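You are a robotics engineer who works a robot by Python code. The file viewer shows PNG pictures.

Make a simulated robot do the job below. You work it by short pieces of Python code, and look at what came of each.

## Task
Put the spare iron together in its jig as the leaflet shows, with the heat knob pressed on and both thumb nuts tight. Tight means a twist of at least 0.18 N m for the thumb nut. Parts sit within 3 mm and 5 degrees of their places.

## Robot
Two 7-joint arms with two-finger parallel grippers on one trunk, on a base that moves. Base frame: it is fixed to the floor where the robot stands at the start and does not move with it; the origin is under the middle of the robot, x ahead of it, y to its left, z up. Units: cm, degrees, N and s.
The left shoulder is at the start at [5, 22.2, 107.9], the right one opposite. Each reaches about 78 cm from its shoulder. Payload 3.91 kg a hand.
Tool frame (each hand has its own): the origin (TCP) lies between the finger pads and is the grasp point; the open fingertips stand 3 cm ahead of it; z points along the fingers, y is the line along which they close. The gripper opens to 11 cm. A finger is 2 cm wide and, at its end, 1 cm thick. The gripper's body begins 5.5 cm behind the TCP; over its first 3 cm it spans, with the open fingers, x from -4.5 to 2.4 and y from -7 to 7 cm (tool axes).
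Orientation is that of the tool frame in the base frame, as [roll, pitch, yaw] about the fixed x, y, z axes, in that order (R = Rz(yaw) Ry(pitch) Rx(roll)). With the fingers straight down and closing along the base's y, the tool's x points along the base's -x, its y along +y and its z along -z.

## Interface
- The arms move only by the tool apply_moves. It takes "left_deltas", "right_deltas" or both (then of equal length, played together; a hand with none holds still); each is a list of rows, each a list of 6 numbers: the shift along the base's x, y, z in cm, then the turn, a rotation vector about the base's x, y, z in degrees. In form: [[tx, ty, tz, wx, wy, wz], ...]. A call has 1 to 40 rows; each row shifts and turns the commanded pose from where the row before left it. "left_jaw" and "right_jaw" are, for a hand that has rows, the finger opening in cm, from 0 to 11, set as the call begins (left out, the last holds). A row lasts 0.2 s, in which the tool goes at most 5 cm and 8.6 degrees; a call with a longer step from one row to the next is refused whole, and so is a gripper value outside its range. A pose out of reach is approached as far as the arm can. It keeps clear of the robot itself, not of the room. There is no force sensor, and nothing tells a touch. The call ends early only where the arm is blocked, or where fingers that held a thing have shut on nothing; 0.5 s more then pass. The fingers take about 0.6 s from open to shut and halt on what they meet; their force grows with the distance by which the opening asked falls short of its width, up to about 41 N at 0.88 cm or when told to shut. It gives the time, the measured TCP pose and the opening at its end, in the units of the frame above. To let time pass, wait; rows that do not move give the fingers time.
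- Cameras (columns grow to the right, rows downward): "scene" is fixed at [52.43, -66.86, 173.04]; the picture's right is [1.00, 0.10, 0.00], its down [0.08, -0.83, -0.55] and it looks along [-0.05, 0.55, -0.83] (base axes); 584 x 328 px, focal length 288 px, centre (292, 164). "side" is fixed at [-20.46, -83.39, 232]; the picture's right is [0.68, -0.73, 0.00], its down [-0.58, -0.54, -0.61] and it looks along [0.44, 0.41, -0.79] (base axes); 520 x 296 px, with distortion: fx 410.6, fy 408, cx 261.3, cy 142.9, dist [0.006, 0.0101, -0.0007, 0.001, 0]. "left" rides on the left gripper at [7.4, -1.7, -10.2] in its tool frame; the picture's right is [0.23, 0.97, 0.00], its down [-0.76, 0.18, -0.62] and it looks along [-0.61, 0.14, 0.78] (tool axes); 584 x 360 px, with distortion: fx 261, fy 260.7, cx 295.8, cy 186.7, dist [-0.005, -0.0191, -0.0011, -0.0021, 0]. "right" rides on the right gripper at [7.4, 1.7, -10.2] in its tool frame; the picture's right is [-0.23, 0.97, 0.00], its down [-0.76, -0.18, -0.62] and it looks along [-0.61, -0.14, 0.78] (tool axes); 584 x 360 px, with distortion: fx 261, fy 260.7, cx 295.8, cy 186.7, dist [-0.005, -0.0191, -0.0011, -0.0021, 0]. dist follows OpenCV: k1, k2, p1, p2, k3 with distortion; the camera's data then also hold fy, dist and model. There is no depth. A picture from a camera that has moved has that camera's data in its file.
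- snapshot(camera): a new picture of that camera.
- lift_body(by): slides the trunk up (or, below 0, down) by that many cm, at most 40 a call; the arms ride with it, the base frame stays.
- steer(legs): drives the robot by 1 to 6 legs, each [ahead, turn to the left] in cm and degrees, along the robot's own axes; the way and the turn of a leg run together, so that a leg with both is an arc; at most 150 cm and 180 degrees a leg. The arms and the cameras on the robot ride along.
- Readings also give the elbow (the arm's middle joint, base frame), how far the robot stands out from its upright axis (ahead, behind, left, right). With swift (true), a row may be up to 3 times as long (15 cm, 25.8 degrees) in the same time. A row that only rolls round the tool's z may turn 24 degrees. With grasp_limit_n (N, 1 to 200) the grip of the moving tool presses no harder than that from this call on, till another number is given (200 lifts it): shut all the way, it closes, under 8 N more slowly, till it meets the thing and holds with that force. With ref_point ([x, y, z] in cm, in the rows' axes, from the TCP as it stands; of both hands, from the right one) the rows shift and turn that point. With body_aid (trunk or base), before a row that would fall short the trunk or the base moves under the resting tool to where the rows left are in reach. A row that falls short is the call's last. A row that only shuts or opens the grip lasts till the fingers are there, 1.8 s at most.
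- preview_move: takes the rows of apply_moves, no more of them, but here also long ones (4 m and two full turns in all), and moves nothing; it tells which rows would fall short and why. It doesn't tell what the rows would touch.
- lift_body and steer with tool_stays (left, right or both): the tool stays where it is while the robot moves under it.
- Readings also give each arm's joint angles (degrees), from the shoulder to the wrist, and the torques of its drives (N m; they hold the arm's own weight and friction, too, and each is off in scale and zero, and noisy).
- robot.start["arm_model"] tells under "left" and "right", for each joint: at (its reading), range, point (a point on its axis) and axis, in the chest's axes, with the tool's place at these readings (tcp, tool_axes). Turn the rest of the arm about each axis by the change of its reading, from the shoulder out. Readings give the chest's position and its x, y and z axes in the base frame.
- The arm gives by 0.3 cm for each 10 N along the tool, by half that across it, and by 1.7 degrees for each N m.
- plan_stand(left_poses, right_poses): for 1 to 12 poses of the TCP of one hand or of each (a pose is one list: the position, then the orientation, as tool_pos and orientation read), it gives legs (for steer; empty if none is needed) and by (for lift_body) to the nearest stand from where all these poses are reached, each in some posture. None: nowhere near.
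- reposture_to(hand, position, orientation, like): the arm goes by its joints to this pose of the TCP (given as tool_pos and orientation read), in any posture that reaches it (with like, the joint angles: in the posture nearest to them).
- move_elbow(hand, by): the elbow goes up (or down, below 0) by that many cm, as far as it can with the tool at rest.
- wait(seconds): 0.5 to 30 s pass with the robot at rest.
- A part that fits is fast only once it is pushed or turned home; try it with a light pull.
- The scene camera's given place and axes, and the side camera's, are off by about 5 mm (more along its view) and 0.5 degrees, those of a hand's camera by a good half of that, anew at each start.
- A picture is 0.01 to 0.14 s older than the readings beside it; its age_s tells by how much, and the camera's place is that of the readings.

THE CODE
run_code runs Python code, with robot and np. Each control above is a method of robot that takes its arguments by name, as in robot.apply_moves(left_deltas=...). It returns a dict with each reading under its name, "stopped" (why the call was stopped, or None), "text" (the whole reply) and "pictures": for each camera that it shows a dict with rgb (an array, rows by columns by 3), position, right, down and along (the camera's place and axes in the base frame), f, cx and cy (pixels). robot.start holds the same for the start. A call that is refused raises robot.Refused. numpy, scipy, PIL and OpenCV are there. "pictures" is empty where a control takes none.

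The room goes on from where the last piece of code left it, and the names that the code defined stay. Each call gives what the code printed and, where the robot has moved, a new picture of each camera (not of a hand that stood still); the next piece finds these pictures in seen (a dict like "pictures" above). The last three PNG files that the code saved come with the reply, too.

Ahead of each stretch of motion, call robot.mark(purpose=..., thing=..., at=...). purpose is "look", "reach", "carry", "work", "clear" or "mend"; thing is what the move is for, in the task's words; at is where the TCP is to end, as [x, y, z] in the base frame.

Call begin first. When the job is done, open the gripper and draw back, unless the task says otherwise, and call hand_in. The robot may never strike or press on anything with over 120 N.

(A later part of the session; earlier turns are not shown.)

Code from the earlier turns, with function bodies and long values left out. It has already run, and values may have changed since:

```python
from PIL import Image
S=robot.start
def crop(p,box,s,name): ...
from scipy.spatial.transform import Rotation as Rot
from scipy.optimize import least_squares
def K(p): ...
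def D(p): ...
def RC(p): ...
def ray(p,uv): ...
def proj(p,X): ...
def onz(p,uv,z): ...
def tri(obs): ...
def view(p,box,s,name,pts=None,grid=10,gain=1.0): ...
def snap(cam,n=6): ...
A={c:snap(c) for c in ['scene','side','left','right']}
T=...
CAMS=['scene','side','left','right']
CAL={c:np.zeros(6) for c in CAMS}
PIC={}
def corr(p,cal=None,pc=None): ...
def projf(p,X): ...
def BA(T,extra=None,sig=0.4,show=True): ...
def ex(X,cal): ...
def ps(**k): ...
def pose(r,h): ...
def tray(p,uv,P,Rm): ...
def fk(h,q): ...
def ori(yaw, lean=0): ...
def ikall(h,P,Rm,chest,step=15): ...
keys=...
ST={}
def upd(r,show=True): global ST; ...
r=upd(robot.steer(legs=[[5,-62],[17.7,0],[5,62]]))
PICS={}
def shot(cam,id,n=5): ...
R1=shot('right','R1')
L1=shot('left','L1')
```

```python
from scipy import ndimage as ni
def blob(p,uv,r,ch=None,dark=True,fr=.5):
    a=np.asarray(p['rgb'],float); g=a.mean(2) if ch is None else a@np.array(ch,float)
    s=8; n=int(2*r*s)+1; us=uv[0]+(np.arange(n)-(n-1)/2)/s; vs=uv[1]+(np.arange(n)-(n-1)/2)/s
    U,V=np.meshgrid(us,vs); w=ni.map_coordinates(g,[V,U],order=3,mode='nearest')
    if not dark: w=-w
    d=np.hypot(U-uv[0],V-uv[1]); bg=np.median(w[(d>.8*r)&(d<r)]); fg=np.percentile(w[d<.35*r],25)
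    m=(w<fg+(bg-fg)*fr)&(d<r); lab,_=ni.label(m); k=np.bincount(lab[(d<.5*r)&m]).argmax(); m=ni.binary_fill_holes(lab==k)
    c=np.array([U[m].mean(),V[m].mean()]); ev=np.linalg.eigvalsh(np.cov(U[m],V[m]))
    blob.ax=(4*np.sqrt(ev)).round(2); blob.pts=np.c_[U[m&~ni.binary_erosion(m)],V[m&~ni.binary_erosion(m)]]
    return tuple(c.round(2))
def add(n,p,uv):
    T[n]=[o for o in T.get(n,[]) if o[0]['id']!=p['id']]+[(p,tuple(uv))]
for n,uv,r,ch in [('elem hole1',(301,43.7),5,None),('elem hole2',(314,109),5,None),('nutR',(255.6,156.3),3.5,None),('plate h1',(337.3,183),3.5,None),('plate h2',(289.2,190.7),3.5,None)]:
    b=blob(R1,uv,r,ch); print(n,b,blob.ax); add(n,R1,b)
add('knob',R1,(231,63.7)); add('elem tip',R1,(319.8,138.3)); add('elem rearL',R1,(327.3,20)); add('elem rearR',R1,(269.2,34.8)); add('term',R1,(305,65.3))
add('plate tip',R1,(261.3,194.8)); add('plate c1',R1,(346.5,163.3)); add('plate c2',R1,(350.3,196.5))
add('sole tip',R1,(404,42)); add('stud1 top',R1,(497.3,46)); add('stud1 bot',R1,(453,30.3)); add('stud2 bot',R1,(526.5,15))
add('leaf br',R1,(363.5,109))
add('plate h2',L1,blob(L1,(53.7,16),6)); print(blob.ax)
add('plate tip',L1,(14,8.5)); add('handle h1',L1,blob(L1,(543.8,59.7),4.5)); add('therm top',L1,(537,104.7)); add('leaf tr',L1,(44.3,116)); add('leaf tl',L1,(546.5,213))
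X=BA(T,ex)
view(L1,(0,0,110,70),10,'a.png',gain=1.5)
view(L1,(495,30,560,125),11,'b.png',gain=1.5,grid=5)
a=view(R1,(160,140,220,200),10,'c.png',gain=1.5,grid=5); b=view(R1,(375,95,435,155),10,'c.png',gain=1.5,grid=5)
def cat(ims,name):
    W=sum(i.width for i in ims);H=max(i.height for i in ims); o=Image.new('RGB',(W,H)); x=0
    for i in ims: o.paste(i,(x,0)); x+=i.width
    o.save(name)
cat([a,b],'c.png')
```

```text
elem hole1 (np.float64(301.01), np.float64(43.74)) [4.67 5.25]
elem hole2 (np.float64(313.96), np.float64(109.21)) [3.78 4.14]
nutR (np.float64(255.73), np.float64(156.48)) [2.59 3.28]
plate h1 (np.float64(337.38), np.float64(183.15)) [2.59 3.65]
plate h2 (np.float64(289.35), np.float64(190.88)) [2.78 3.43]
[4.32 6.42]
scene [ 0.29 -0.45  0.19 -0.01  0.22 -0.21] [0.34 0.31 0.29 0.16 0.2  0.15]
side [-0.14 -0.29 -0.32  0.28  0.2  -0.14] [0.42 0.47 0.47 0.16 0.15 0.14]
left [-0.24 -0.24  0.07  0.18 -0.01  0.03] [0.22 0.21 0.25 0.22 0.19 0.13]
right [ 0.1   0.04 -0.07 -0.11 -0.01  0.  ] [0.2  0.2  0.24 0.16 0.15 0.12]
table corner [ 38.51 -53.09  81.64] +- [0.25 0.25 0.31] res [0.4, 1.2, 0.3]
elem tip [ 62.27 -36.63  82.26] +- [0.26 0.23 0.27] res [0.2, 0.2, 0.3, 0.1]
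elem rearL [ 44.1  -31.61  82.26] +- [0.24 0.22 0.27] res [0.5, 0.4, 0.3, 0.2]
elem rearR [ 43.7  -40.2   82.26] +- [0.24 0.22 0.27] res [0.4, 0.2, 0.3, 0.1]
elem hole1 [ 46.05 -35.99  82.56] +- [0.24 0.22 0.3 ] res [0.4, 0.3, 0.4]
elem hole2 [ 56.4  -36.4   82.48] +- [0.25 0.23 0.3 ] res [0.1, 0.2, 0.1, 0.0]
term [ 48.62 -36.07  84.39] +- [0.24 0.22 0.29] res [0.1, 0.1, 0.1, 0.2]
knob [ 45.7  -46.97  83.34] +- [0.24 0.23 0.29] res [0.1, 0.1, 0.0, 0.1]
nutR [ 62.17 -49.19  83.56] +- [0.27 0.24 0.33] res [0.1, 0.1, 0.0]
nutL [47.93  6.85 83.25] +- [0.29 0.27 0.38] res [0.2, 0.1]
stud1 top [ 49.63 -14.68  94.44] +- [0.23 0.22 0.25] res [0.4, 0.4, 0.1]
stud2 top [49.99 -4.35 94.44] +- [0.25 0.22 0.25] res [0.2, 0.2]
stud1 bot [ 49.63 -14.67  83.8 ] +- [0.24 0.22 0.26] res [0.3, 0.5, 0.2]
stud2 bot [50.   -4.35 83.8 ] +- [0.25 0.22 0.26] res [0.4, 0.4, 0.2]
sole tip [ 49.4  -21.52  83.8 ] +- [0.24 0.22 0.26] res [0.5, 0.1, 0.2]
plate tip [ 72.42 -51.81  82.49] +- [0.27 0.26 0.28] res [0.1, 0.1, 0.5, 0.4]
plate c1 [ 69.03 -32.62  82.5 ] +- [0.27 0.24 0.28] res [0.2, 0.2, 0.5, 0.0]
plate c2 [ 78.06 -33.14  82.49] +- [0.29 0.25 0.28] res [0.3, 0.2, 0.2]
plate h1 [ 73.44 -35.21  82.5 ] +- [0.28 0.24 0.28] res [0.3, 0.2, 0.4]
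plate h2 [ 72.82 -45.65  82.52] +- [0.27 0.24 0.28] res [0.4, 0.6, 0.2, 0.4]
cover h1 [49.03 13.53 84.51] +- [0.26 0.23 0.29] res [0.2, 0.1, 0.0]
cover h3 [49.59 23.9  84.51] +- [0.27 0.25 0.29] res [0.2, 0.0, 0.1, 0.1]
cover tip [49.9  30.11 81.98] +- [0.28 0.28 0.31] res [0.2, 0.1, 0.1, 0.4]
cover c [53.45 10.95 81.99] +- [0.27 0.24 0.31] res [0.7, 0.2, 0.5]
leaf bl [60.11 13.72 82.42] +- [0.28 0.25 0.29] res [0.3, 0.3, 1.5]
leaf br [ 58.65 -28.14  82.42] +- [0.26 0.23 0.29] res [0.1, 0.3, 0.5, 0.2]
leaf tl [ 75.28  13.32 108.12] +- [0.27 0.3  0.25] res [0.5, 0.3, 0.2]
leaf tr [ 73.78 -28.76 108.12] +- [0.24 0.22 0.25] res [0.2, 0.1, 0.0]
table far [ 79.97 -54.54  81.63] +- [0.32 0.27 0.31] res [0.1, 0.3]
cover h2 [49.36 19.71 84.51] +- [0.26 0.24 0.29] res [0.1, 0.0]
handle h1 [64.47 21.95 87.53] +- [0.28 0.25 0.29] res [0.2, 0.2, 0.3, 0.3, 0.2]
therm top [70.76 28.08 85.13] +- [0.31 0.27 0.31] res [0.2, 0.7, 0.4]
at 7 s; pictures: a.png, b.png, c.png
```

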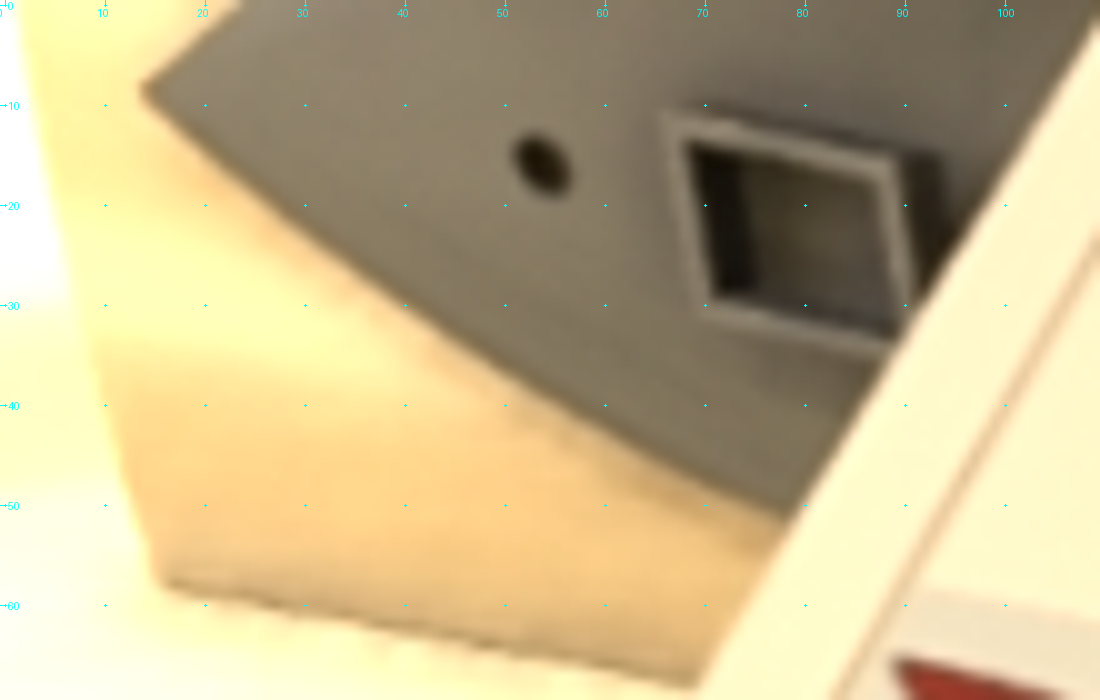

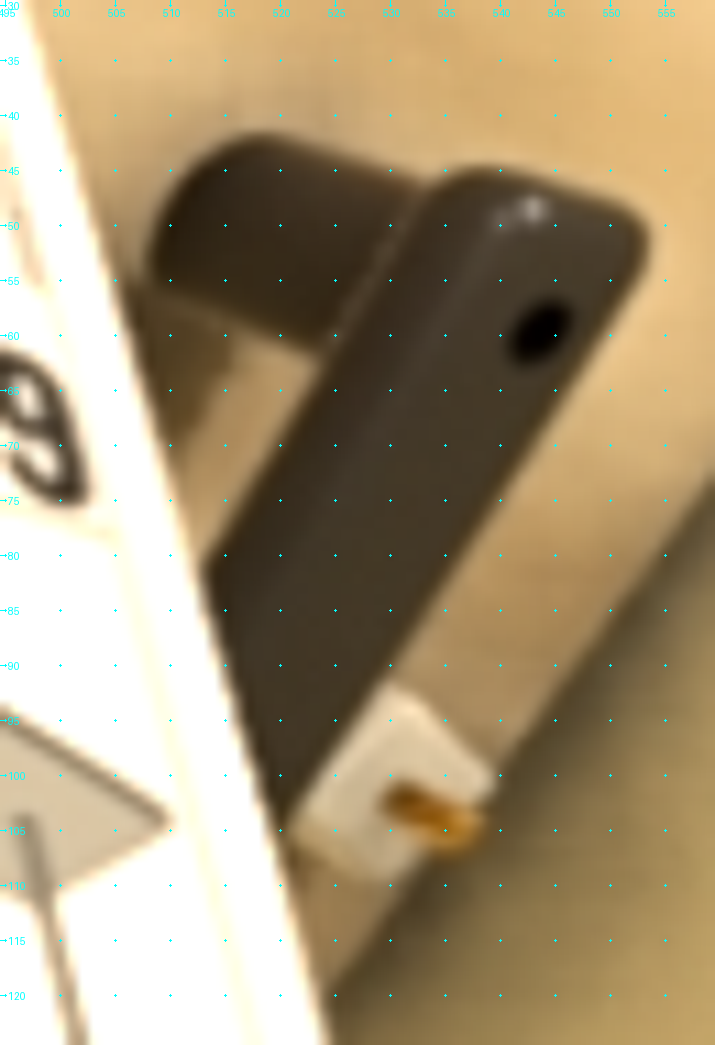

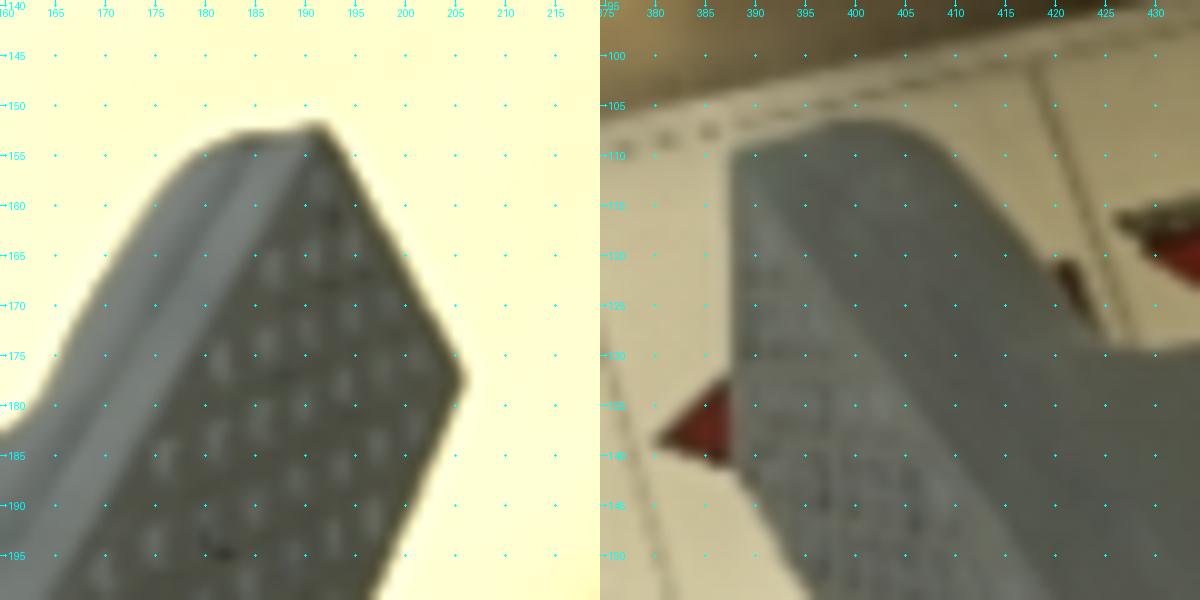

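```python
a=view(L1,(150,95,210,155),10,'c.png',gain=1.3,grid=5); b=view(A['left'],(365,140,425,200),10,'c.png',gain=1.3,grid=5)
cat([a,b],'c.png')
for p in (A['left'],A['right']): p['tool']=pose(S,p['cam']); PICS[p['id']]=p
def toolcam(p):
    P,Rm=p['tool']; q=dict(p); q['position']=Rm.T@(p['position']-P); q['right'],q['down'],q['along']=RC(p)@Rm; q['id']='t'; return q
for p in (A['right'],R1,A['left'],L1):
    q=toolcam(p); print(q['position'].round(3),RC(q).round(4).ravel())
q=toolcam(R1)
for uv in [(191.7,151.5),(206.3,177.5),(387.4,109.5),(387.8,141.3)]: print(onz(q,uv,3).round(3), onz(corr(q),uv,3).round(3))
```

```text
[  7.178   1.84  -10.167] [-2.263e-01  9.741e-01 -2.000e-04 -7.610e-01 -1.770e-01 -6.240e-01
 -6.079e-01 -1.411e-01  7.814e-01]
[  7.367   1.851 -10.213] [-0.2279  0.9738 -0.001  -0.761  -0.1786 -0.6237 -0.6074 -0.1414  0.7816]
[  7.35  -1.63 -10.22] [ 2.277e-01  9.738e-01 -5.000e-04 -7.626e-01  1.780e-01 -6.218e-01
 -6.054e-01  1.419e-01  7.831e-01]
[  7.365  -1.756 -10.22 ] [ 0.227   0.9739  0.0027 -0.7613  0.1792 -0.623  -0.6073  0.1394  0.7822]
[ 1.049 -5.856  3.   ] [ 0.963 -5.819  3.   ]
[-0.895 -5.851  3.   ] [-0.998 -5.817  3.   ]
[1.051 5.333 3.   ] [0.967 5.454 3.   ]
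[-0.877  5.326  3.   ] [-0.976  5.447  3.   ]
at 7 s; pictures: c.png
```

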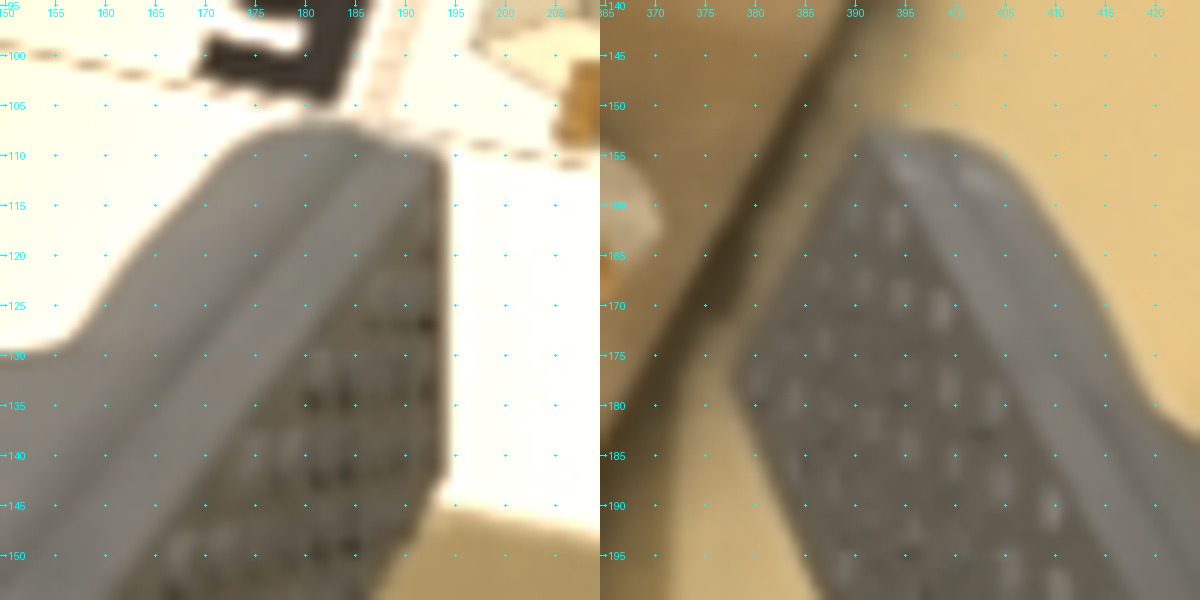

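```python
NOM={}
for h,sg in(('right',1),('left',-1)):
    q=dict(A[h]); q['position']=np.array([7.37,1.73*sg,-10.2]); M=np.array([[-.227*sg,.9739,0],[-.7616,-.178*sg,-.623],[-.607,-.1412*sg,.782]]); u,_,vt=np.linalg.svd(M); q['right'],q['down'],q['along']=u@vt; q['id']='nom'; NOM[h]=q
FING={'right':[(191.7,151.5),(206.3,177.5),(387.4,109.5),(387.8,141.3)],'left':[(194.3,109.3),(194.2,141.7),(391.3,151.7),(377.3,177.5)]}
def fing(cal):
    r=[];g=[]
    for h in FING:
        q=corr(NOM[h],cal,np.zeros(6)); F=np.array([onz(q,uv,3) for uv in FING[h]])
        r+=[F[:,0].mean()/.06,F[:,1].mean()/.04,(F[:2,0].mean()-F[2:,0].mean())/.03,((F[2:,1].mean()-F[:2,1].mean())-11.1)/.12]; g.append(F[2:,1].mean()-F[:2,1].mean())
    return r+[(g[0]-g[1])/.05]
def ex2(X,cal): return ex(X,cal)+fing(cal)+[(X['elem hole1'][2]-X['elem tip'][2])/.1,(X['elem hole2'][2]-X['elem tip'][2])/.1]
import inspect
PS=np.array([.06,.06,.06,.08,.08,.08])
def BA(T,extra=None,sig=0.35,show=True):
    names=list(T); X0=np.array([X[n] if n in X else tri([(corr(p),uv) for p,uv in T[n]])[0] for n in names])
    pics={p['id']:p for n in names for p,uv in T[n]}
    hid=[i for i in pics if pics[i]['cam'] in('left','right')]
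    by={i:([k for k,n in enumerate(names) for p,uv in T[n] if p['id']==i],np.array([uv for k,n in enumerate(names) for p,uv in T[n] if p['id']==i])) for i in pics}
    def un(x):
        cal={c:x[6*i:6*i+6] for i,c in enumerate(CAMS)}
        pc={h:x[24+6*i:30+6*i] for i,h in enumerate(hid)}
        return cal,pc,x[24+6*len(hid):].reshape(-1,3)
    cache={}
    def f(x):
        cal,pc,Xa=un(x); r=[]
        for i,p in pics.items():
            e=pc.get(i,np.zeros(6)); key=(i,(cal[p['cam']]+e).tobytes())
            if key not in cache: cache[key]=corr(p,cal,e)
            r.append(((projf(cache[key],Xa[by[i][0]])-by[i][1])/sig).ravel())
        for c in CAMS: r.append(cal[c]/(np.array([.5,.5,1,.5,.5,.5]) if c in('scene','side') else np.array([.25,.25,.35,.3,.3,.3])))
        for h in hid: r.append(pc[h]/PS)
        if extra: r.append(np.array(extra(dict(zip(names,Xa)),cal)))
        return np.concatenate(r)
    x0=np.concatenate([CAL[c] for c in CAMS]+[PIC.get(h,np.zeros(6)) for h in hid]+[X0.ravel()])
    s=least_squares(f,x0,loss='soft_l1',f_scale=2.,max_nfev=25)
    cal,pc,Xa=un(s.x); sdv=np.sqrt(np.diag(np.linalg.pinv(s.jac.T@s.jac))); sc_,_,sX=un(sdv)
    CAL.update(cal); PIC.update(pc)
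    if show:
        for c in CAMS: print(c,cal[c].round(2),sc_[c].round(2))
        for h in hid[-3:]: print(h,pc[h].round(2))
        for k,n in enumerate(names):
            if show is True or any(n.startswith(s_) for s_ in show): print(n,Xa[k].round(2),'+-',sX[k].round(2),'res',[round(float(np.linalg.norm(projf(corr(p),Xa[k])[0]-uv)),1) for p,uv in T[n]])
    return dict(zip(names,Xa))
X=BA(T,ex2,show=['elem','stud','term','plate h'])
def rows_to(P,Rm,wps,v=3.0,w=7.5,n=None,ease=True):
    # waypoints -> rows, along a polyline, eased at both ends
    Ps=[np.array(P,float)]+[np.array(a,float) for a,b in wps]; Rs=[Rot.from_matrix(Rm)]
    for a,b in wps: Rs.append(Rs[-1] if b is None else Rot.from_matrix(b))
    seg=np.array([max(np.linalg.norm(Ps[i+1]-Ps[i])/v,np.degrees((Rs[i+1]*Rs[i].inv()).magnitude())/w,1e-6) for i in range(len(wps))]); cum=np.r_[0,np.cumsum(seg)]
    if n is None: n=int(np.ceil(cum[-1]+(1 if cum[-1]>1.5 else 0)))
    wt=np.ones(n)
    if n>2: wt[0]=wt[-1]=.5
    s=np.r_[0,np.cumsum(wt)]/wt.sum()*cum[-1]; out=[]; pp,rp=Ps[0],Rs[0]
    for t in s[1:]:
        i=min(np.searchsorted(cum,t-1e-9)-1,len(wps)-1); i=max(i,0); f=min((t-cum[i])/seg[i],1)
        p=Ps[i]+f*(Ps[i+1]-Ps[i]); r=Rot.from_rotvec((Rs[i+1]*Rs[i].inv()).as_rotvec()*f)*Rs[i]
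        out.append([float(x) for x in np.r_[p-pp,np.degrees((r*rp.inv()).as_rotvec())]]); pp,rp=p,r
    return out
def mk(left=None,right=None,v=3.0,w=7.5,n=None):
    W={h:x for h,x in(('left',left),('right',right)) if x is not None}
    if n is None: n=max(len(rows_to(*pose(ST,h),W[h],v,w)) for h in W)
    return {h+'_deltas':rows_to(*pose(ST,h),W[h],v,w,n) for h in W}
def go(left=None,right=None,v=3.0,w=7.5,n=None,show=True,**k):
    return upd(robot.apply_moves(**mk(left,right,v,w,n),**k),show)
def pv(left=None,right=None,v=3.0,w=7.5,n=None):
    a=mk(left,right,v,w,n); print(len(list(a.values())[0]),'rows:',robot.preview_move(**a)['text'])
robot.mark(purpose='reach',thing='heating element',at=[49,-36,85.8])
r=upd(robot.lift_body(by=11,tool_stays='both'))
```

```text
scene [ 0.38 -0.53  0.27  0.09  0.3  -0.29] [0.31 0.27 0.22 0.14 0.18 0.13]
side [-0.24 -0.31 -0.42  0.37  0.19 -0.13] [0.42 0.46 0.42 0.15 0.14 0.11]
left [0.07 0.01 0.14 0.11 0.07 0.04] [0.07 0.07 0.11 0.18 0.17 0.09]
right [ 0.34 -0.06  0.04 -0.24  0.15  0.11] [0.06 0.06 0.11 0.13 0.13 0.09]
R1 [-0.01  0.02  0.02 -0.01  0.01 -0.04]
L1 [ 0.   -0.04  0.03  0.01  0.02  0.03]
left0 [-0.02 -0.    0.01  0.02 -0.03 -0.03]
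elem tip [ 62.49 -36.28  82.19] +- [0.14 0.11 0.18] res [0.1, 0.2, 0.3, 0.1]
elem rearL [ 44.3  -31.26  82.18] +- [0.11 0.09 0.18] res [0.5, 0.4, 0.3, 0.1]
elem rearR [ 43.9  -39.85  82.17] +- [0.11 0.11 0.18] res [0.5, 0.2, 0.5, 0.1]
elem hole1 [ 46.29 -35.66  82.26] +- [0.12 0.1  0.2 ] res [0.2, 0.6, 0.4]
elem hole2 [ 56.67 -36.06  82.25] +- [0.13 0.11 0.19] res [0.2, 0.2, 0.3, 0.0]
term [ 48.84 -35.73  84.24] +- [0.12 0.1  0.2 ] res [0.1, 0.1, 0.1, 0.2]
stud1 top [ 49.82 -14.33  94.33] +- [0.1  0.08 0.15] res [0.5, 0.5, 0.2]
stud2 top [50.2  -3.96 94.33] +- [0.11 0.09 0.15] res [0.3, 0.2]
stud1 bot [ 49.83 -14.31  83.71] +- [0.1  0.08 0.18] res [0.3, 0.5, 0.2]
stud2 bot [50.21 -3.96 83.7 ] +- [0.11 0.09 0.18] res [0.3, 0.4, 0.2]
plate h1 [ 73.69 -34.85  82.41] +- [0.16 0.13 0.19] res [0.3, 0.2, 0.4]
plate h2 [ 73.06 -45.31  82.43] +- [0.15 0.14 0.19] res [0.4, 0.6, 0.2, 0.5]
t 9.4 stopped: None
  left [70.89, -11.23, 115.08] [179.9, -0.1, 177.8] open 11.0 elb [49.78, 7.08, 127.03] 
     q [106.4, 16.8, -88.3, 58.2, -79.8, 103.7, -137.2] tq [15.75, 0.01, 4.44, -1.64, 0.08, 0.23, -0.13]
  right [45.72, -36.88, 115.83] [-179.9, 0.0, 177.8] open 11.0 elb [39.05, -64.03, 127.19] 
     q [112.1, 46.8, -78.8, 124.1, -61.4, 103.2, -97.8] tq [10.92, -1.45, 4.82, -2.74, 0.15, 0.16, -0.11]
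  base [15.77, -20.47, -1.9] chest [15.89, -20.43, 118.75] out [59.5, 29.3, 35.3, 48.9]
at 9 s; pictures: scene, side
```

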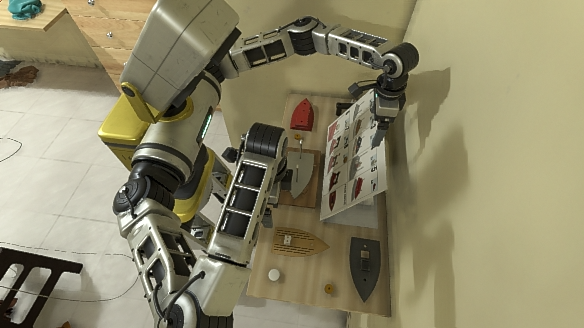

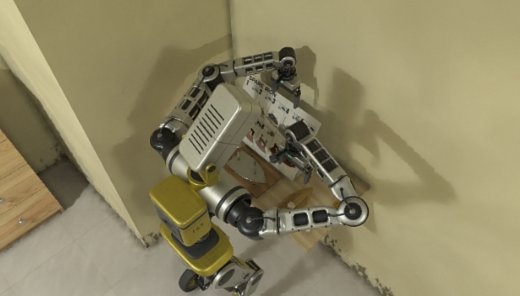

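```python
W=[([49.3,-35.75,90.5],ori(177.8))]
pv(right=W)
r=go(right=W,v=3.5,right_jaw=5.5)
R2=shot('right','R2')
view(R2,(150,0,430,240),5,'a.png',gain=1.2,pts=projf(corr(R2),np.array([X[n] for n in ['elem hole1','elem hole2','term','elem rearL','elem rearR','elem tip']])))
print(toolcam(R2)['position'])
```

```text
10 rows: every row is in reach
t 11.7 stopped: None
  left [70.8, -11.12, 115.08] [179.9, -0.1, 177.8] open 11.0 elb [49.71, 7.34, 127.02] 
     q [106.1, 17.0, -88.4, 58.5, -79.9, 103.4, -137.0] tq [14.79, 0.43, 4.65, -1.39, 0.01, 0.07, -0.08]
  right [49.23, -35.72, 90.38] [-179.9, 0.0, 177.8] open 5.49 elb [41.61, -63.13, 115.48] 
     q [82.2, 43.8, -101.8, 122.4, -104.1, 78.7, -99.5] tq [12.27, 0.51, 5.19, 1.59, 0.04, 0.12, -0.05]
  base [15.77, -20.47, -1.9] chest [15.64, -20.48, 119.02] out [59.5, 29.3, 35.4, 47.8]
[  7.28261288   1.73369571 -10.33304161]
at 12 s; pictures: scene, right, side, a.png
```

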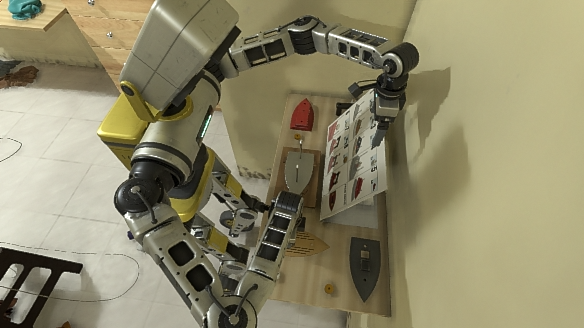

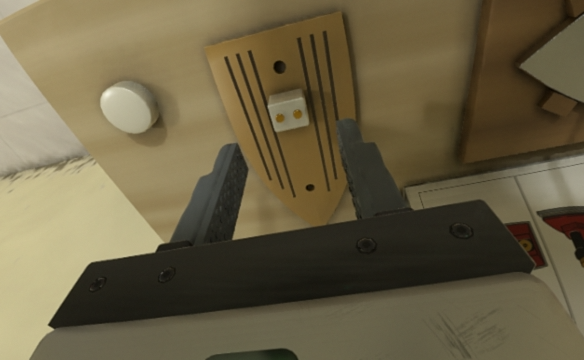

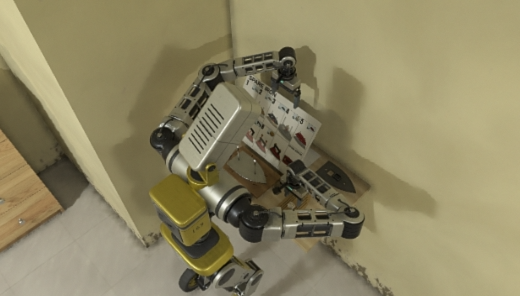

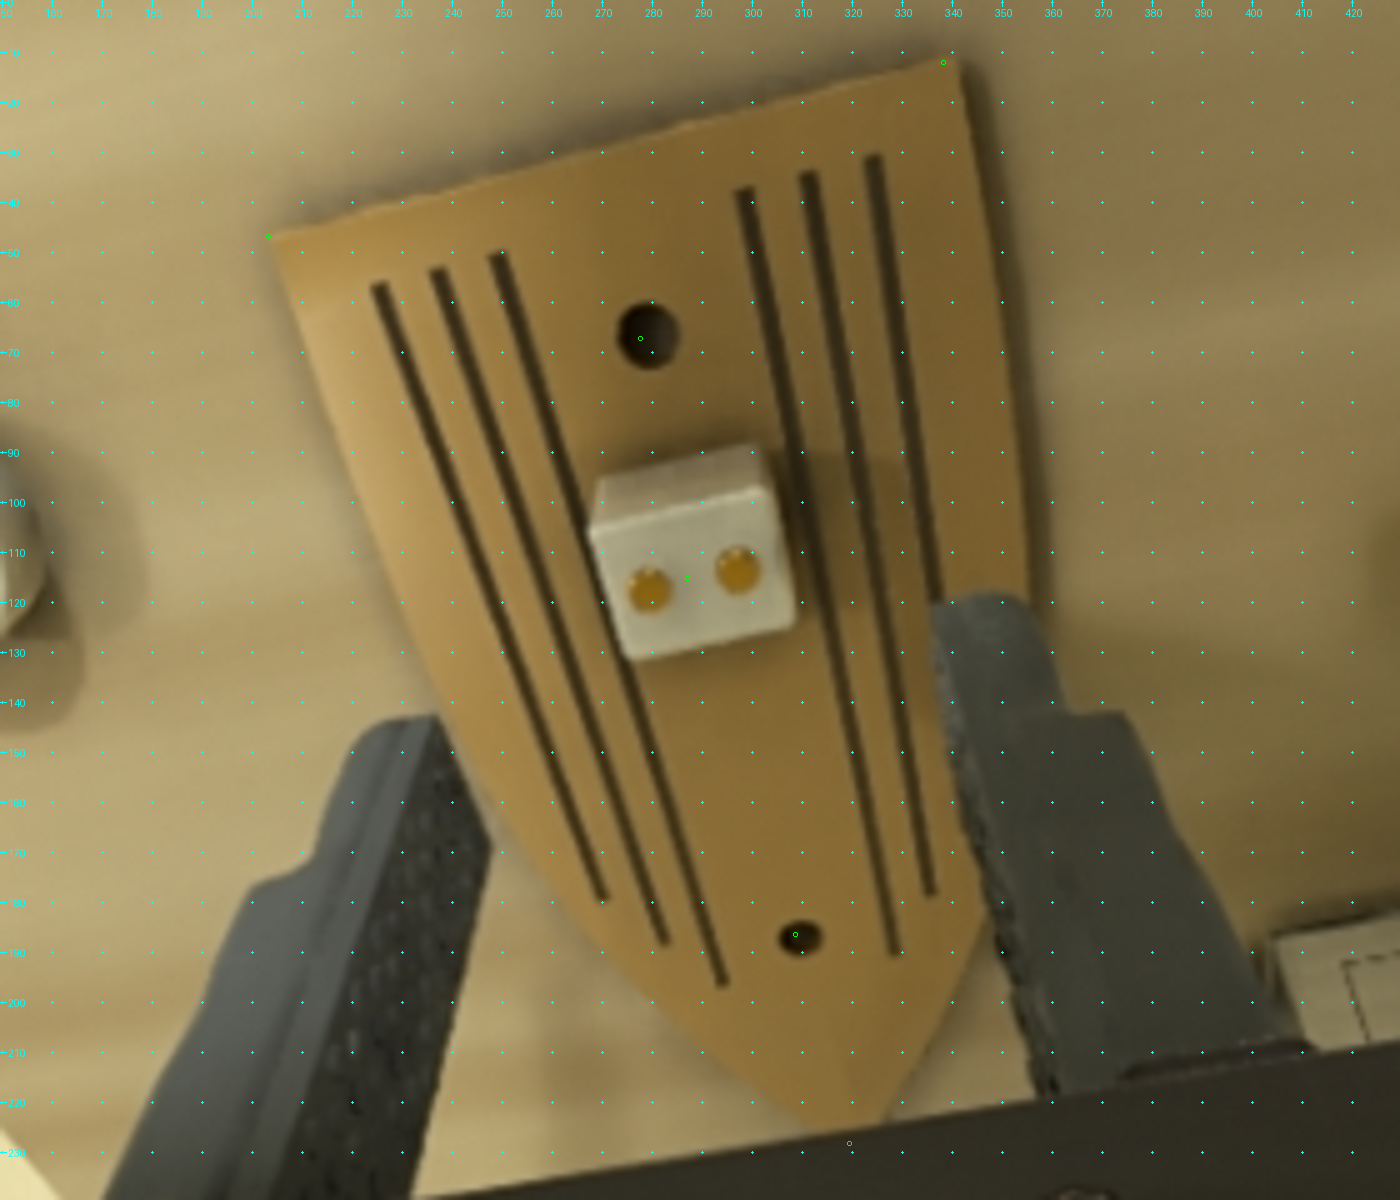

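```python
def circ(p,uv,r,z,**k):
    b=blob(p,uv,r,**k); q=corr(p); Pw=np.array([onz(q,u,z) for u in blob.pts[::3]])[:,:2]
    Am=np.c_[2*Pw,np.ones(len(Pw))]; s=np.linalg.lstsq(Am,(Pw**2).sum(1),rcond=None)[0]
    return np.r_[s[:2],z],2*np.sqrt(s[2]+s[0]**2+s[1]**2)
for n,uv,r_ in [('elem hole1',(279.3,66.7),11),('elem hole2',(309.7,187),8)]:
    b=blob(R2,uv,r_,fr=.65); add(n,R2,b); print(n,b,circ(R2,uv,r_,82.2,fr=.65))
a=blob(R2,(279.3,117.7),7.5,ch=[0,0,1]); b=blob(R2,(297.2,113.6),7.5,ch=[0,0,1]); add('term',R2,np.mean([a,b],0))
add('elem rearL',R2,(341,10.7)); add('elem rearR',R2,(203.3,47))
l2=[(225.3,56.2),(237,53.1),(248.9,49.8),(298.3,37),(311,33.8),(324,30.5),(270.3,179.7),(282.7,188.6),(294.2,196.9),(328.5,190.5),(335.8,178.7)]
l1=[(278.2,39.2),(283.2,37.8),(288.5,36.5),(309.9,30.8),(315.2,29.6),(320.8,28.2),(294,104.5),(299.9,110),(305.8,115.5),(323.8,111.6),(327.3,104)]
for i in (0,2,3,5,6,8,9): add('el%d'%i,R2,l2[i]); add('el%d'%i,R1,l1[i])
add('sole tip',R2,(516.7,66)); add('leaf br',R2,(403.5,187))
X=BA(T,ex2,show=['el','stud','term','sole'])
q=corr(R2)
d=X['elem hole2']-X['elem hole1']; print('yaw',np.degrees(np.arctan2(d[1],d[0])),np.linalg.norm(d))
zt_=X['term'][2]-.1
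for uv in [(267,105.3),(303,96.5),(309,124.5),(275,132)]: print(onz(q,uv,zt_).round(2))
view(R2,(440,0,584,180),6,'a.png',gain=1.6,pts=projf(q,X['sole tip']))
view(R2,(80,60,190,160),8,'b.png',gain=1.2,pts=projf(q,X['knob']))
```

```text
elem hole1 (np.float64(279.07), np.float64(66.7)) (array([ 46.30606404, -35.57069128,  82.2       ]), np.float64(0.8354603223257923))
elem hole2 (np.float64(309.62), np.float64(187.19)) (array([ 56.83638242, -35.9979355 ,  82.2       ]), np.float64(0.83042226122206))
scene [ 0.39 -0.6   0.42  0.08  0.29 -0.28] [0.31 0.26 0.19 0.14 0.18 0.12]
side [-0.22 -0.37 -0.14  0.36  0.17 -0.13] [0.42 0.47 0.37 0.15 0.14 0.11]
left [0.06 0.   0.12 0.12 0.08 0.05] [0.06 0.07 0.11 0.18 0.16 0.09]
right [ 0.33 -0.06  0.05 -0.28  0.2   0.1 ] [0.05 0.06 0.11 0.12 0.11 0.09]
R2 [-0.03 -0.    0.02 -0.    0.02 -0.02]
L1 [ 0.01 -0.04  0.01  0.02  0.02  0.04]
left0 [-0.03  0.    0.01  0.01 -0.03 -0.04]
elem tip [ 62.43 -36.22  82.36] +- [0.12 0.09 0.15] res [0.1, 0.2, 0.2, 0.1]
elem rearL [ 44.27 -31.17  82.36] +- [0.09 0.07 0.15] res [0.7, 0.5, 0.2, 0.4, 0.2]
elem rearR [ 43.9  -39.81  82.35] +- [0.09 0.08 0.15] res [0.5, 0.1, 0.8, 0.2, 0.2]
elem hole1 [ 46.27 -35.58  82.41] +- [0.09 0.07 0.16] res [0.3, 0.6, 0.2, 0.1]
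elem hole2 [ 56.64 -35.99  82.43] +- [0.11 0.08 0.15] res [0.1, 0.2, 0.1, 0.1, 0.1]
term [ 48.84 -35.66  84.39] +- [0.1  0.07 0.17] res [0.1, 0.1, 0.2, 0.3, 0.2]
stud1 top [ 49.82 -14.31  94.39] +- [0.09 0.07 0.13] res [0.5, 0.5, 0.2]
stud2 top [50.2  -3.95 94.38] +- [0.1  0.08 0.13] res [0.3, 0.2]
stud1 bot [ 49.83 -14.29  83.77] +- [0.09 0.07 0.14] res [0.2, 0.6, 0.2]
stud2 bot [50.21 -3.95 83.76] +- [0.1  0.08 0.14] res [0.3, 0.3, 0.2]
sole tip [ 49.62 -21.17  83.76] +- [0.09 0.07 0.14] res [0.4, 0.2, 0.4, 0.2]
el0 [ 44.75 -38.68  82.46] +- [0.1  0.11 0.34] res [0.0, 0.1]
el2 [ 44.83 -37.13  82.28] +- [0.11 0.1  0.44] res [0.1, 0.2]
el3 [ 44.96 -33.92  82.25] +- [0.23 0.07 1.39] res [0.0, 0.1]
el5 [ 45.31 -32.21  80.44] +- [0.69 0.26 4.33] res [0.1, 0.2]
el6 [ 54.89 -39.1   82.47] +- [0.15 0.09 0.23] res [0.0, 0.0]
el8 [ 57.33 -37.61  82.51] +- [0.17 0.09 0.23] res [0.1, 0.1]
el9 [ 57.5  -34.43  82.41] +- [0.17 0.08 0.23] res [0.1, 0.1]
yaw -2.2419249962691854 10.37967999213665
[ 47.85 -36.8   84.29]
[ 47.9  -34.43  84.29]
[ 49.85 -34.51  84.29]
[ 49.78 -36.89  84.29]
at 12 s; pictures: a.png, b.png
```

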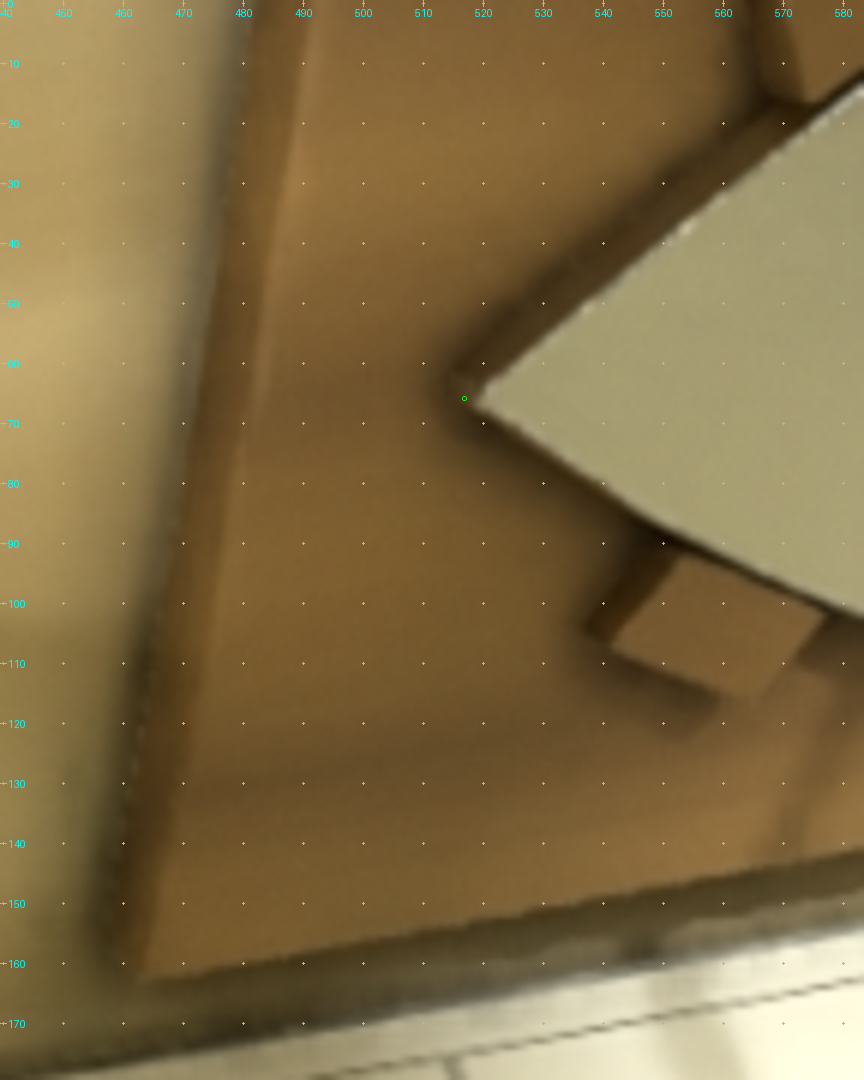

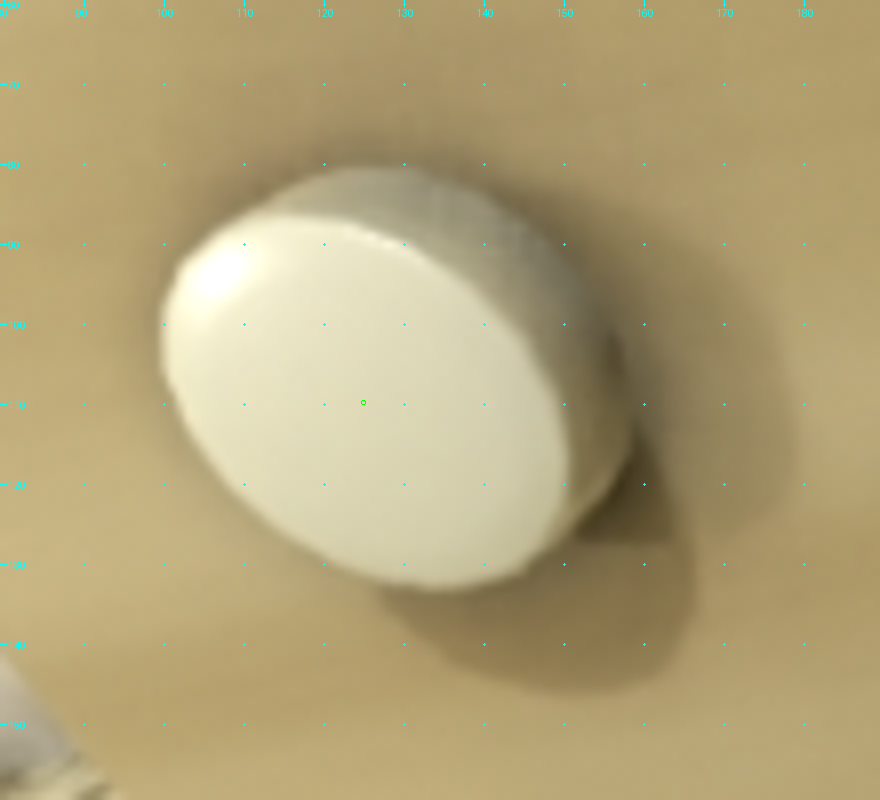

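```python
add('sole tip',R2,(517.8,66.6)); add('knob',R2,(124.9,109.8))
for n in ('el3','el5','el2'): T.pop(n)
def TC(h): return corr(NOM[h],CAL,np.zeros(6))
def toolfrom(p):
    q=corr(p); t=TC(p['cam']); Rm=RC(q).T@RC(t); return q['position']-Rm@t['position'],Rm
def eul(Rm): return Rot.from_matrix(Rm).as_euler('xyz',degrees=True).round(2)
CMD={'left':pose(ST,'left'),'right':toolfrom(R2)}
print(CMD['right'][0],eul(CMD['right'][1]))
def mk(left=None,right=None,v=3.0,w=7.5,n=None):
    W={h:x for h,x in(('left',left),('right',right)) if x is not None}
    if n is None: n=max(len(rows_to(*CMD[h],W[h],v,w)) for h in W)
    return {h+'_deltas':rows_to(*CMD[h],W[h],v,w,n) for h in W}
def run(a,show=True,**k):
    r=upd(robot.apply_moves(**a,**k),False)
    for h in('left','right'):
        if h+'_deltas' in a:
            P,Rm=CMD[h]
            for row in a[h+'_deltas']: P=P+np.array(row[:3]); Rm=Rot.from_rotvec(np.radians(row[3:])).as_matrix()@Rm
            CMD[h]=(P,Rm); p,R_=pose(r,h)
            if show: print('t',r['clock'],h,r[h+'_tool_pos'],r[h+'_orientation'],'open',r[h+'_opening'],'err',(p-P).round(2),np.degrees(Rot.from_matrix(R_@Rm.T).as_rotvec()).round(2),'elb',r[h+'_elbow'],'\n    q',r[h+'_joint angles'],'tq',r[h+'_joint torques'],'chest z',r['chest position'][2])
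    if r['stopped']: print('STOPPED',r['stopped'])
    return r
def go(left=None,right=None,v=3.0,w=7.5,n=None,show=True,**k): return run(mk(left,right,v,w,n),show,**k)
def jaw(h,o,**k): return run({h+'_deltas':[[0]*6]},**{h+'_jaw':o},**k)
r=go(right=[([49.25,-35.68,85.8],ori(177.76))],v=2)
R3=shot('right','R3')
r=jaw('right',0)
R4=shot('right','R4')
a=view(R3,(190,20,400,240),4,'a.png',gain=1.3,pts=projf(corr(R3),np.array([X[n] for n in ['elem hole1','elem hole2','term','elem rearL','elem rearR','el0','el6','el8']])))
b=view(R4,(190,20,400,240),4,'a.png',gain=1.3,pts=projf(corr(R3),np.array([X[n] for n in ['elem hole1','elem hole2','term','elem rearL','elem rearR','el0','el6','el8']])))
cat([a,b],'a.png')
```

```text
[ 49.33670248 -35.72383986  90.5015025 ] [-1.800e+02  7.000e-02  1.779e+02]
t 12.8 right [49.12, -35.72, 85.95] [-179.9, -0.1, 177.8] open 5.49 err [-0.13 -0.04  0.15] [-0.1   0.1   0.04] elb [41.59, -62.38, 112.97] 
    q [76.8, 42.3, -104.8, 118.7, -110.5, 74.5, -99.5] tq [11.62, -0.35, 4.79, 2.06, -0.02, 0.04, -0.08] chest z 119.02
t 13.6 right [49.13, -35.69, 85.95] [-179.9, 0.0, 177.8] open 2.28 err [-0.12 -0.01  0.15] [-0.1   0.    0.04] elb [41.59, -62.38, 112.97] 
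    q [76.8, 42.3, -104.8, 118.7, -110.6, 74.5, -99.5] tq [11.36, 0.56, 5.05, 1.88, 0.09, 0.04, -0.08] chest z 119.02
at 14 s; pictures: scene, right, side, a.png
```

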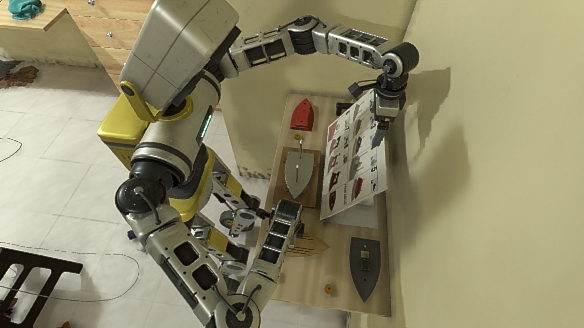

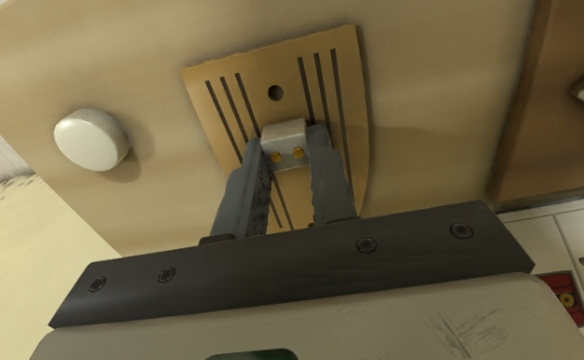

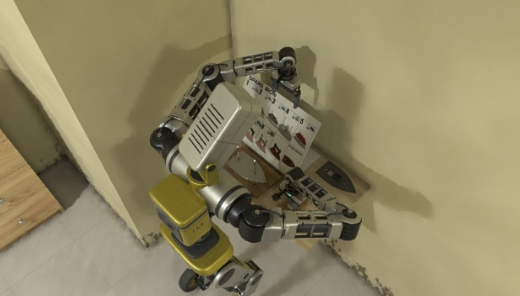

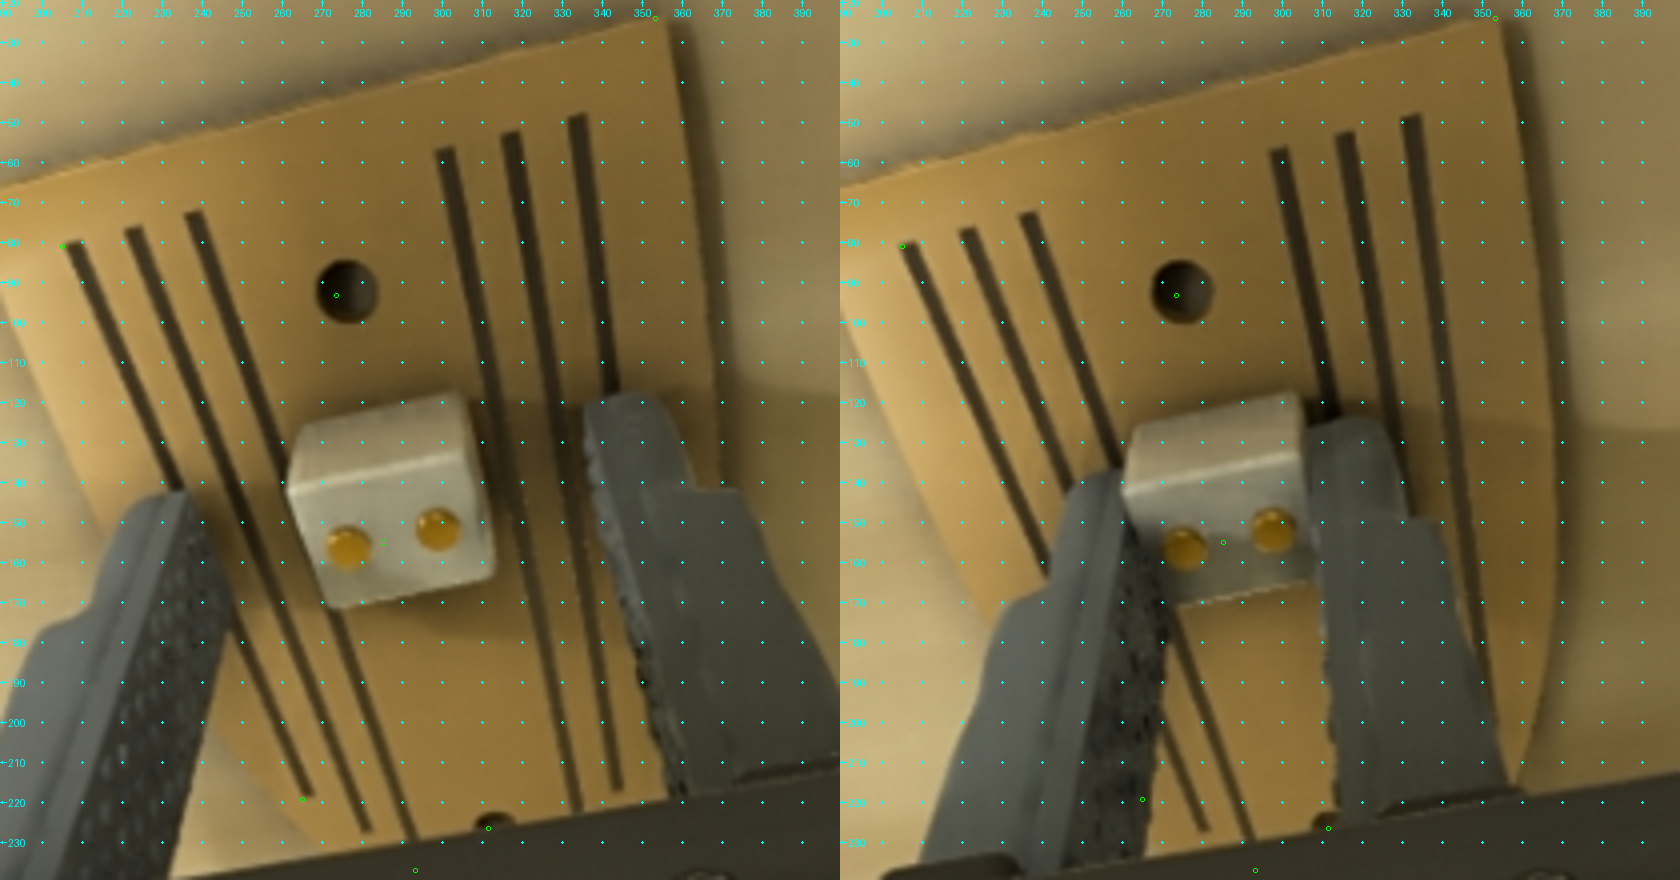

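```python
b=blob(R3,(276.3,92.3),12.5,fr=.75); add('elem hole1',R3,b)
add('term',R3,np.mean([blob(R3,(276.5,156.3),9,ch=[0,0,1]),blob(R3,(299,151.8),9,ch=[0,0,1])],0))
add('elem rearL',R3,(355.7,23.5)); add('el0',R3,(207.7,79.8)); add('el6',R3,(266.8,218.5))
robot.mark(purpose='carry',thing='heating element',at=[50.1,-6.9,87.7])
W=[([49.25,-35.7,92],ori(177.8)),([49.3,-34,98],ori(160)),([49.5,-28,100.5],ori(135)),([50.0,-8.9,100.5],ori(88))]
pv(right=W,v=3.5,w=8)
r=go(right=W,v=3.5,w=8)
R5=shot('right','R5')
view(R5,(170,0,400,240),5,'a.png',gain=1.2,pts=projf(corr(R5),np.array([X[n] for n in ['stud2 top','stud2 bot','stud1 top']])))
```

```text
14 rows: every row is in reach
t 16.9 right [49.84, -8.9, 100.41] [179.9, -0.2, 88.1] open 2.28 err [-0.16 -0.   -0.09] [ 0.2  -0.11  0.1 ] elb [49.13, -38.19, 120.05] 
    q [92.4, -8.0, -90.9, 87.2, -87.7, 88.7, 4.9] tq [13.46, 0.32, 5.8, -0.44, -0.05, -0.06, -0.18] chest z 118.82
at 17 s; pictures: scene, right, side, a.png
```

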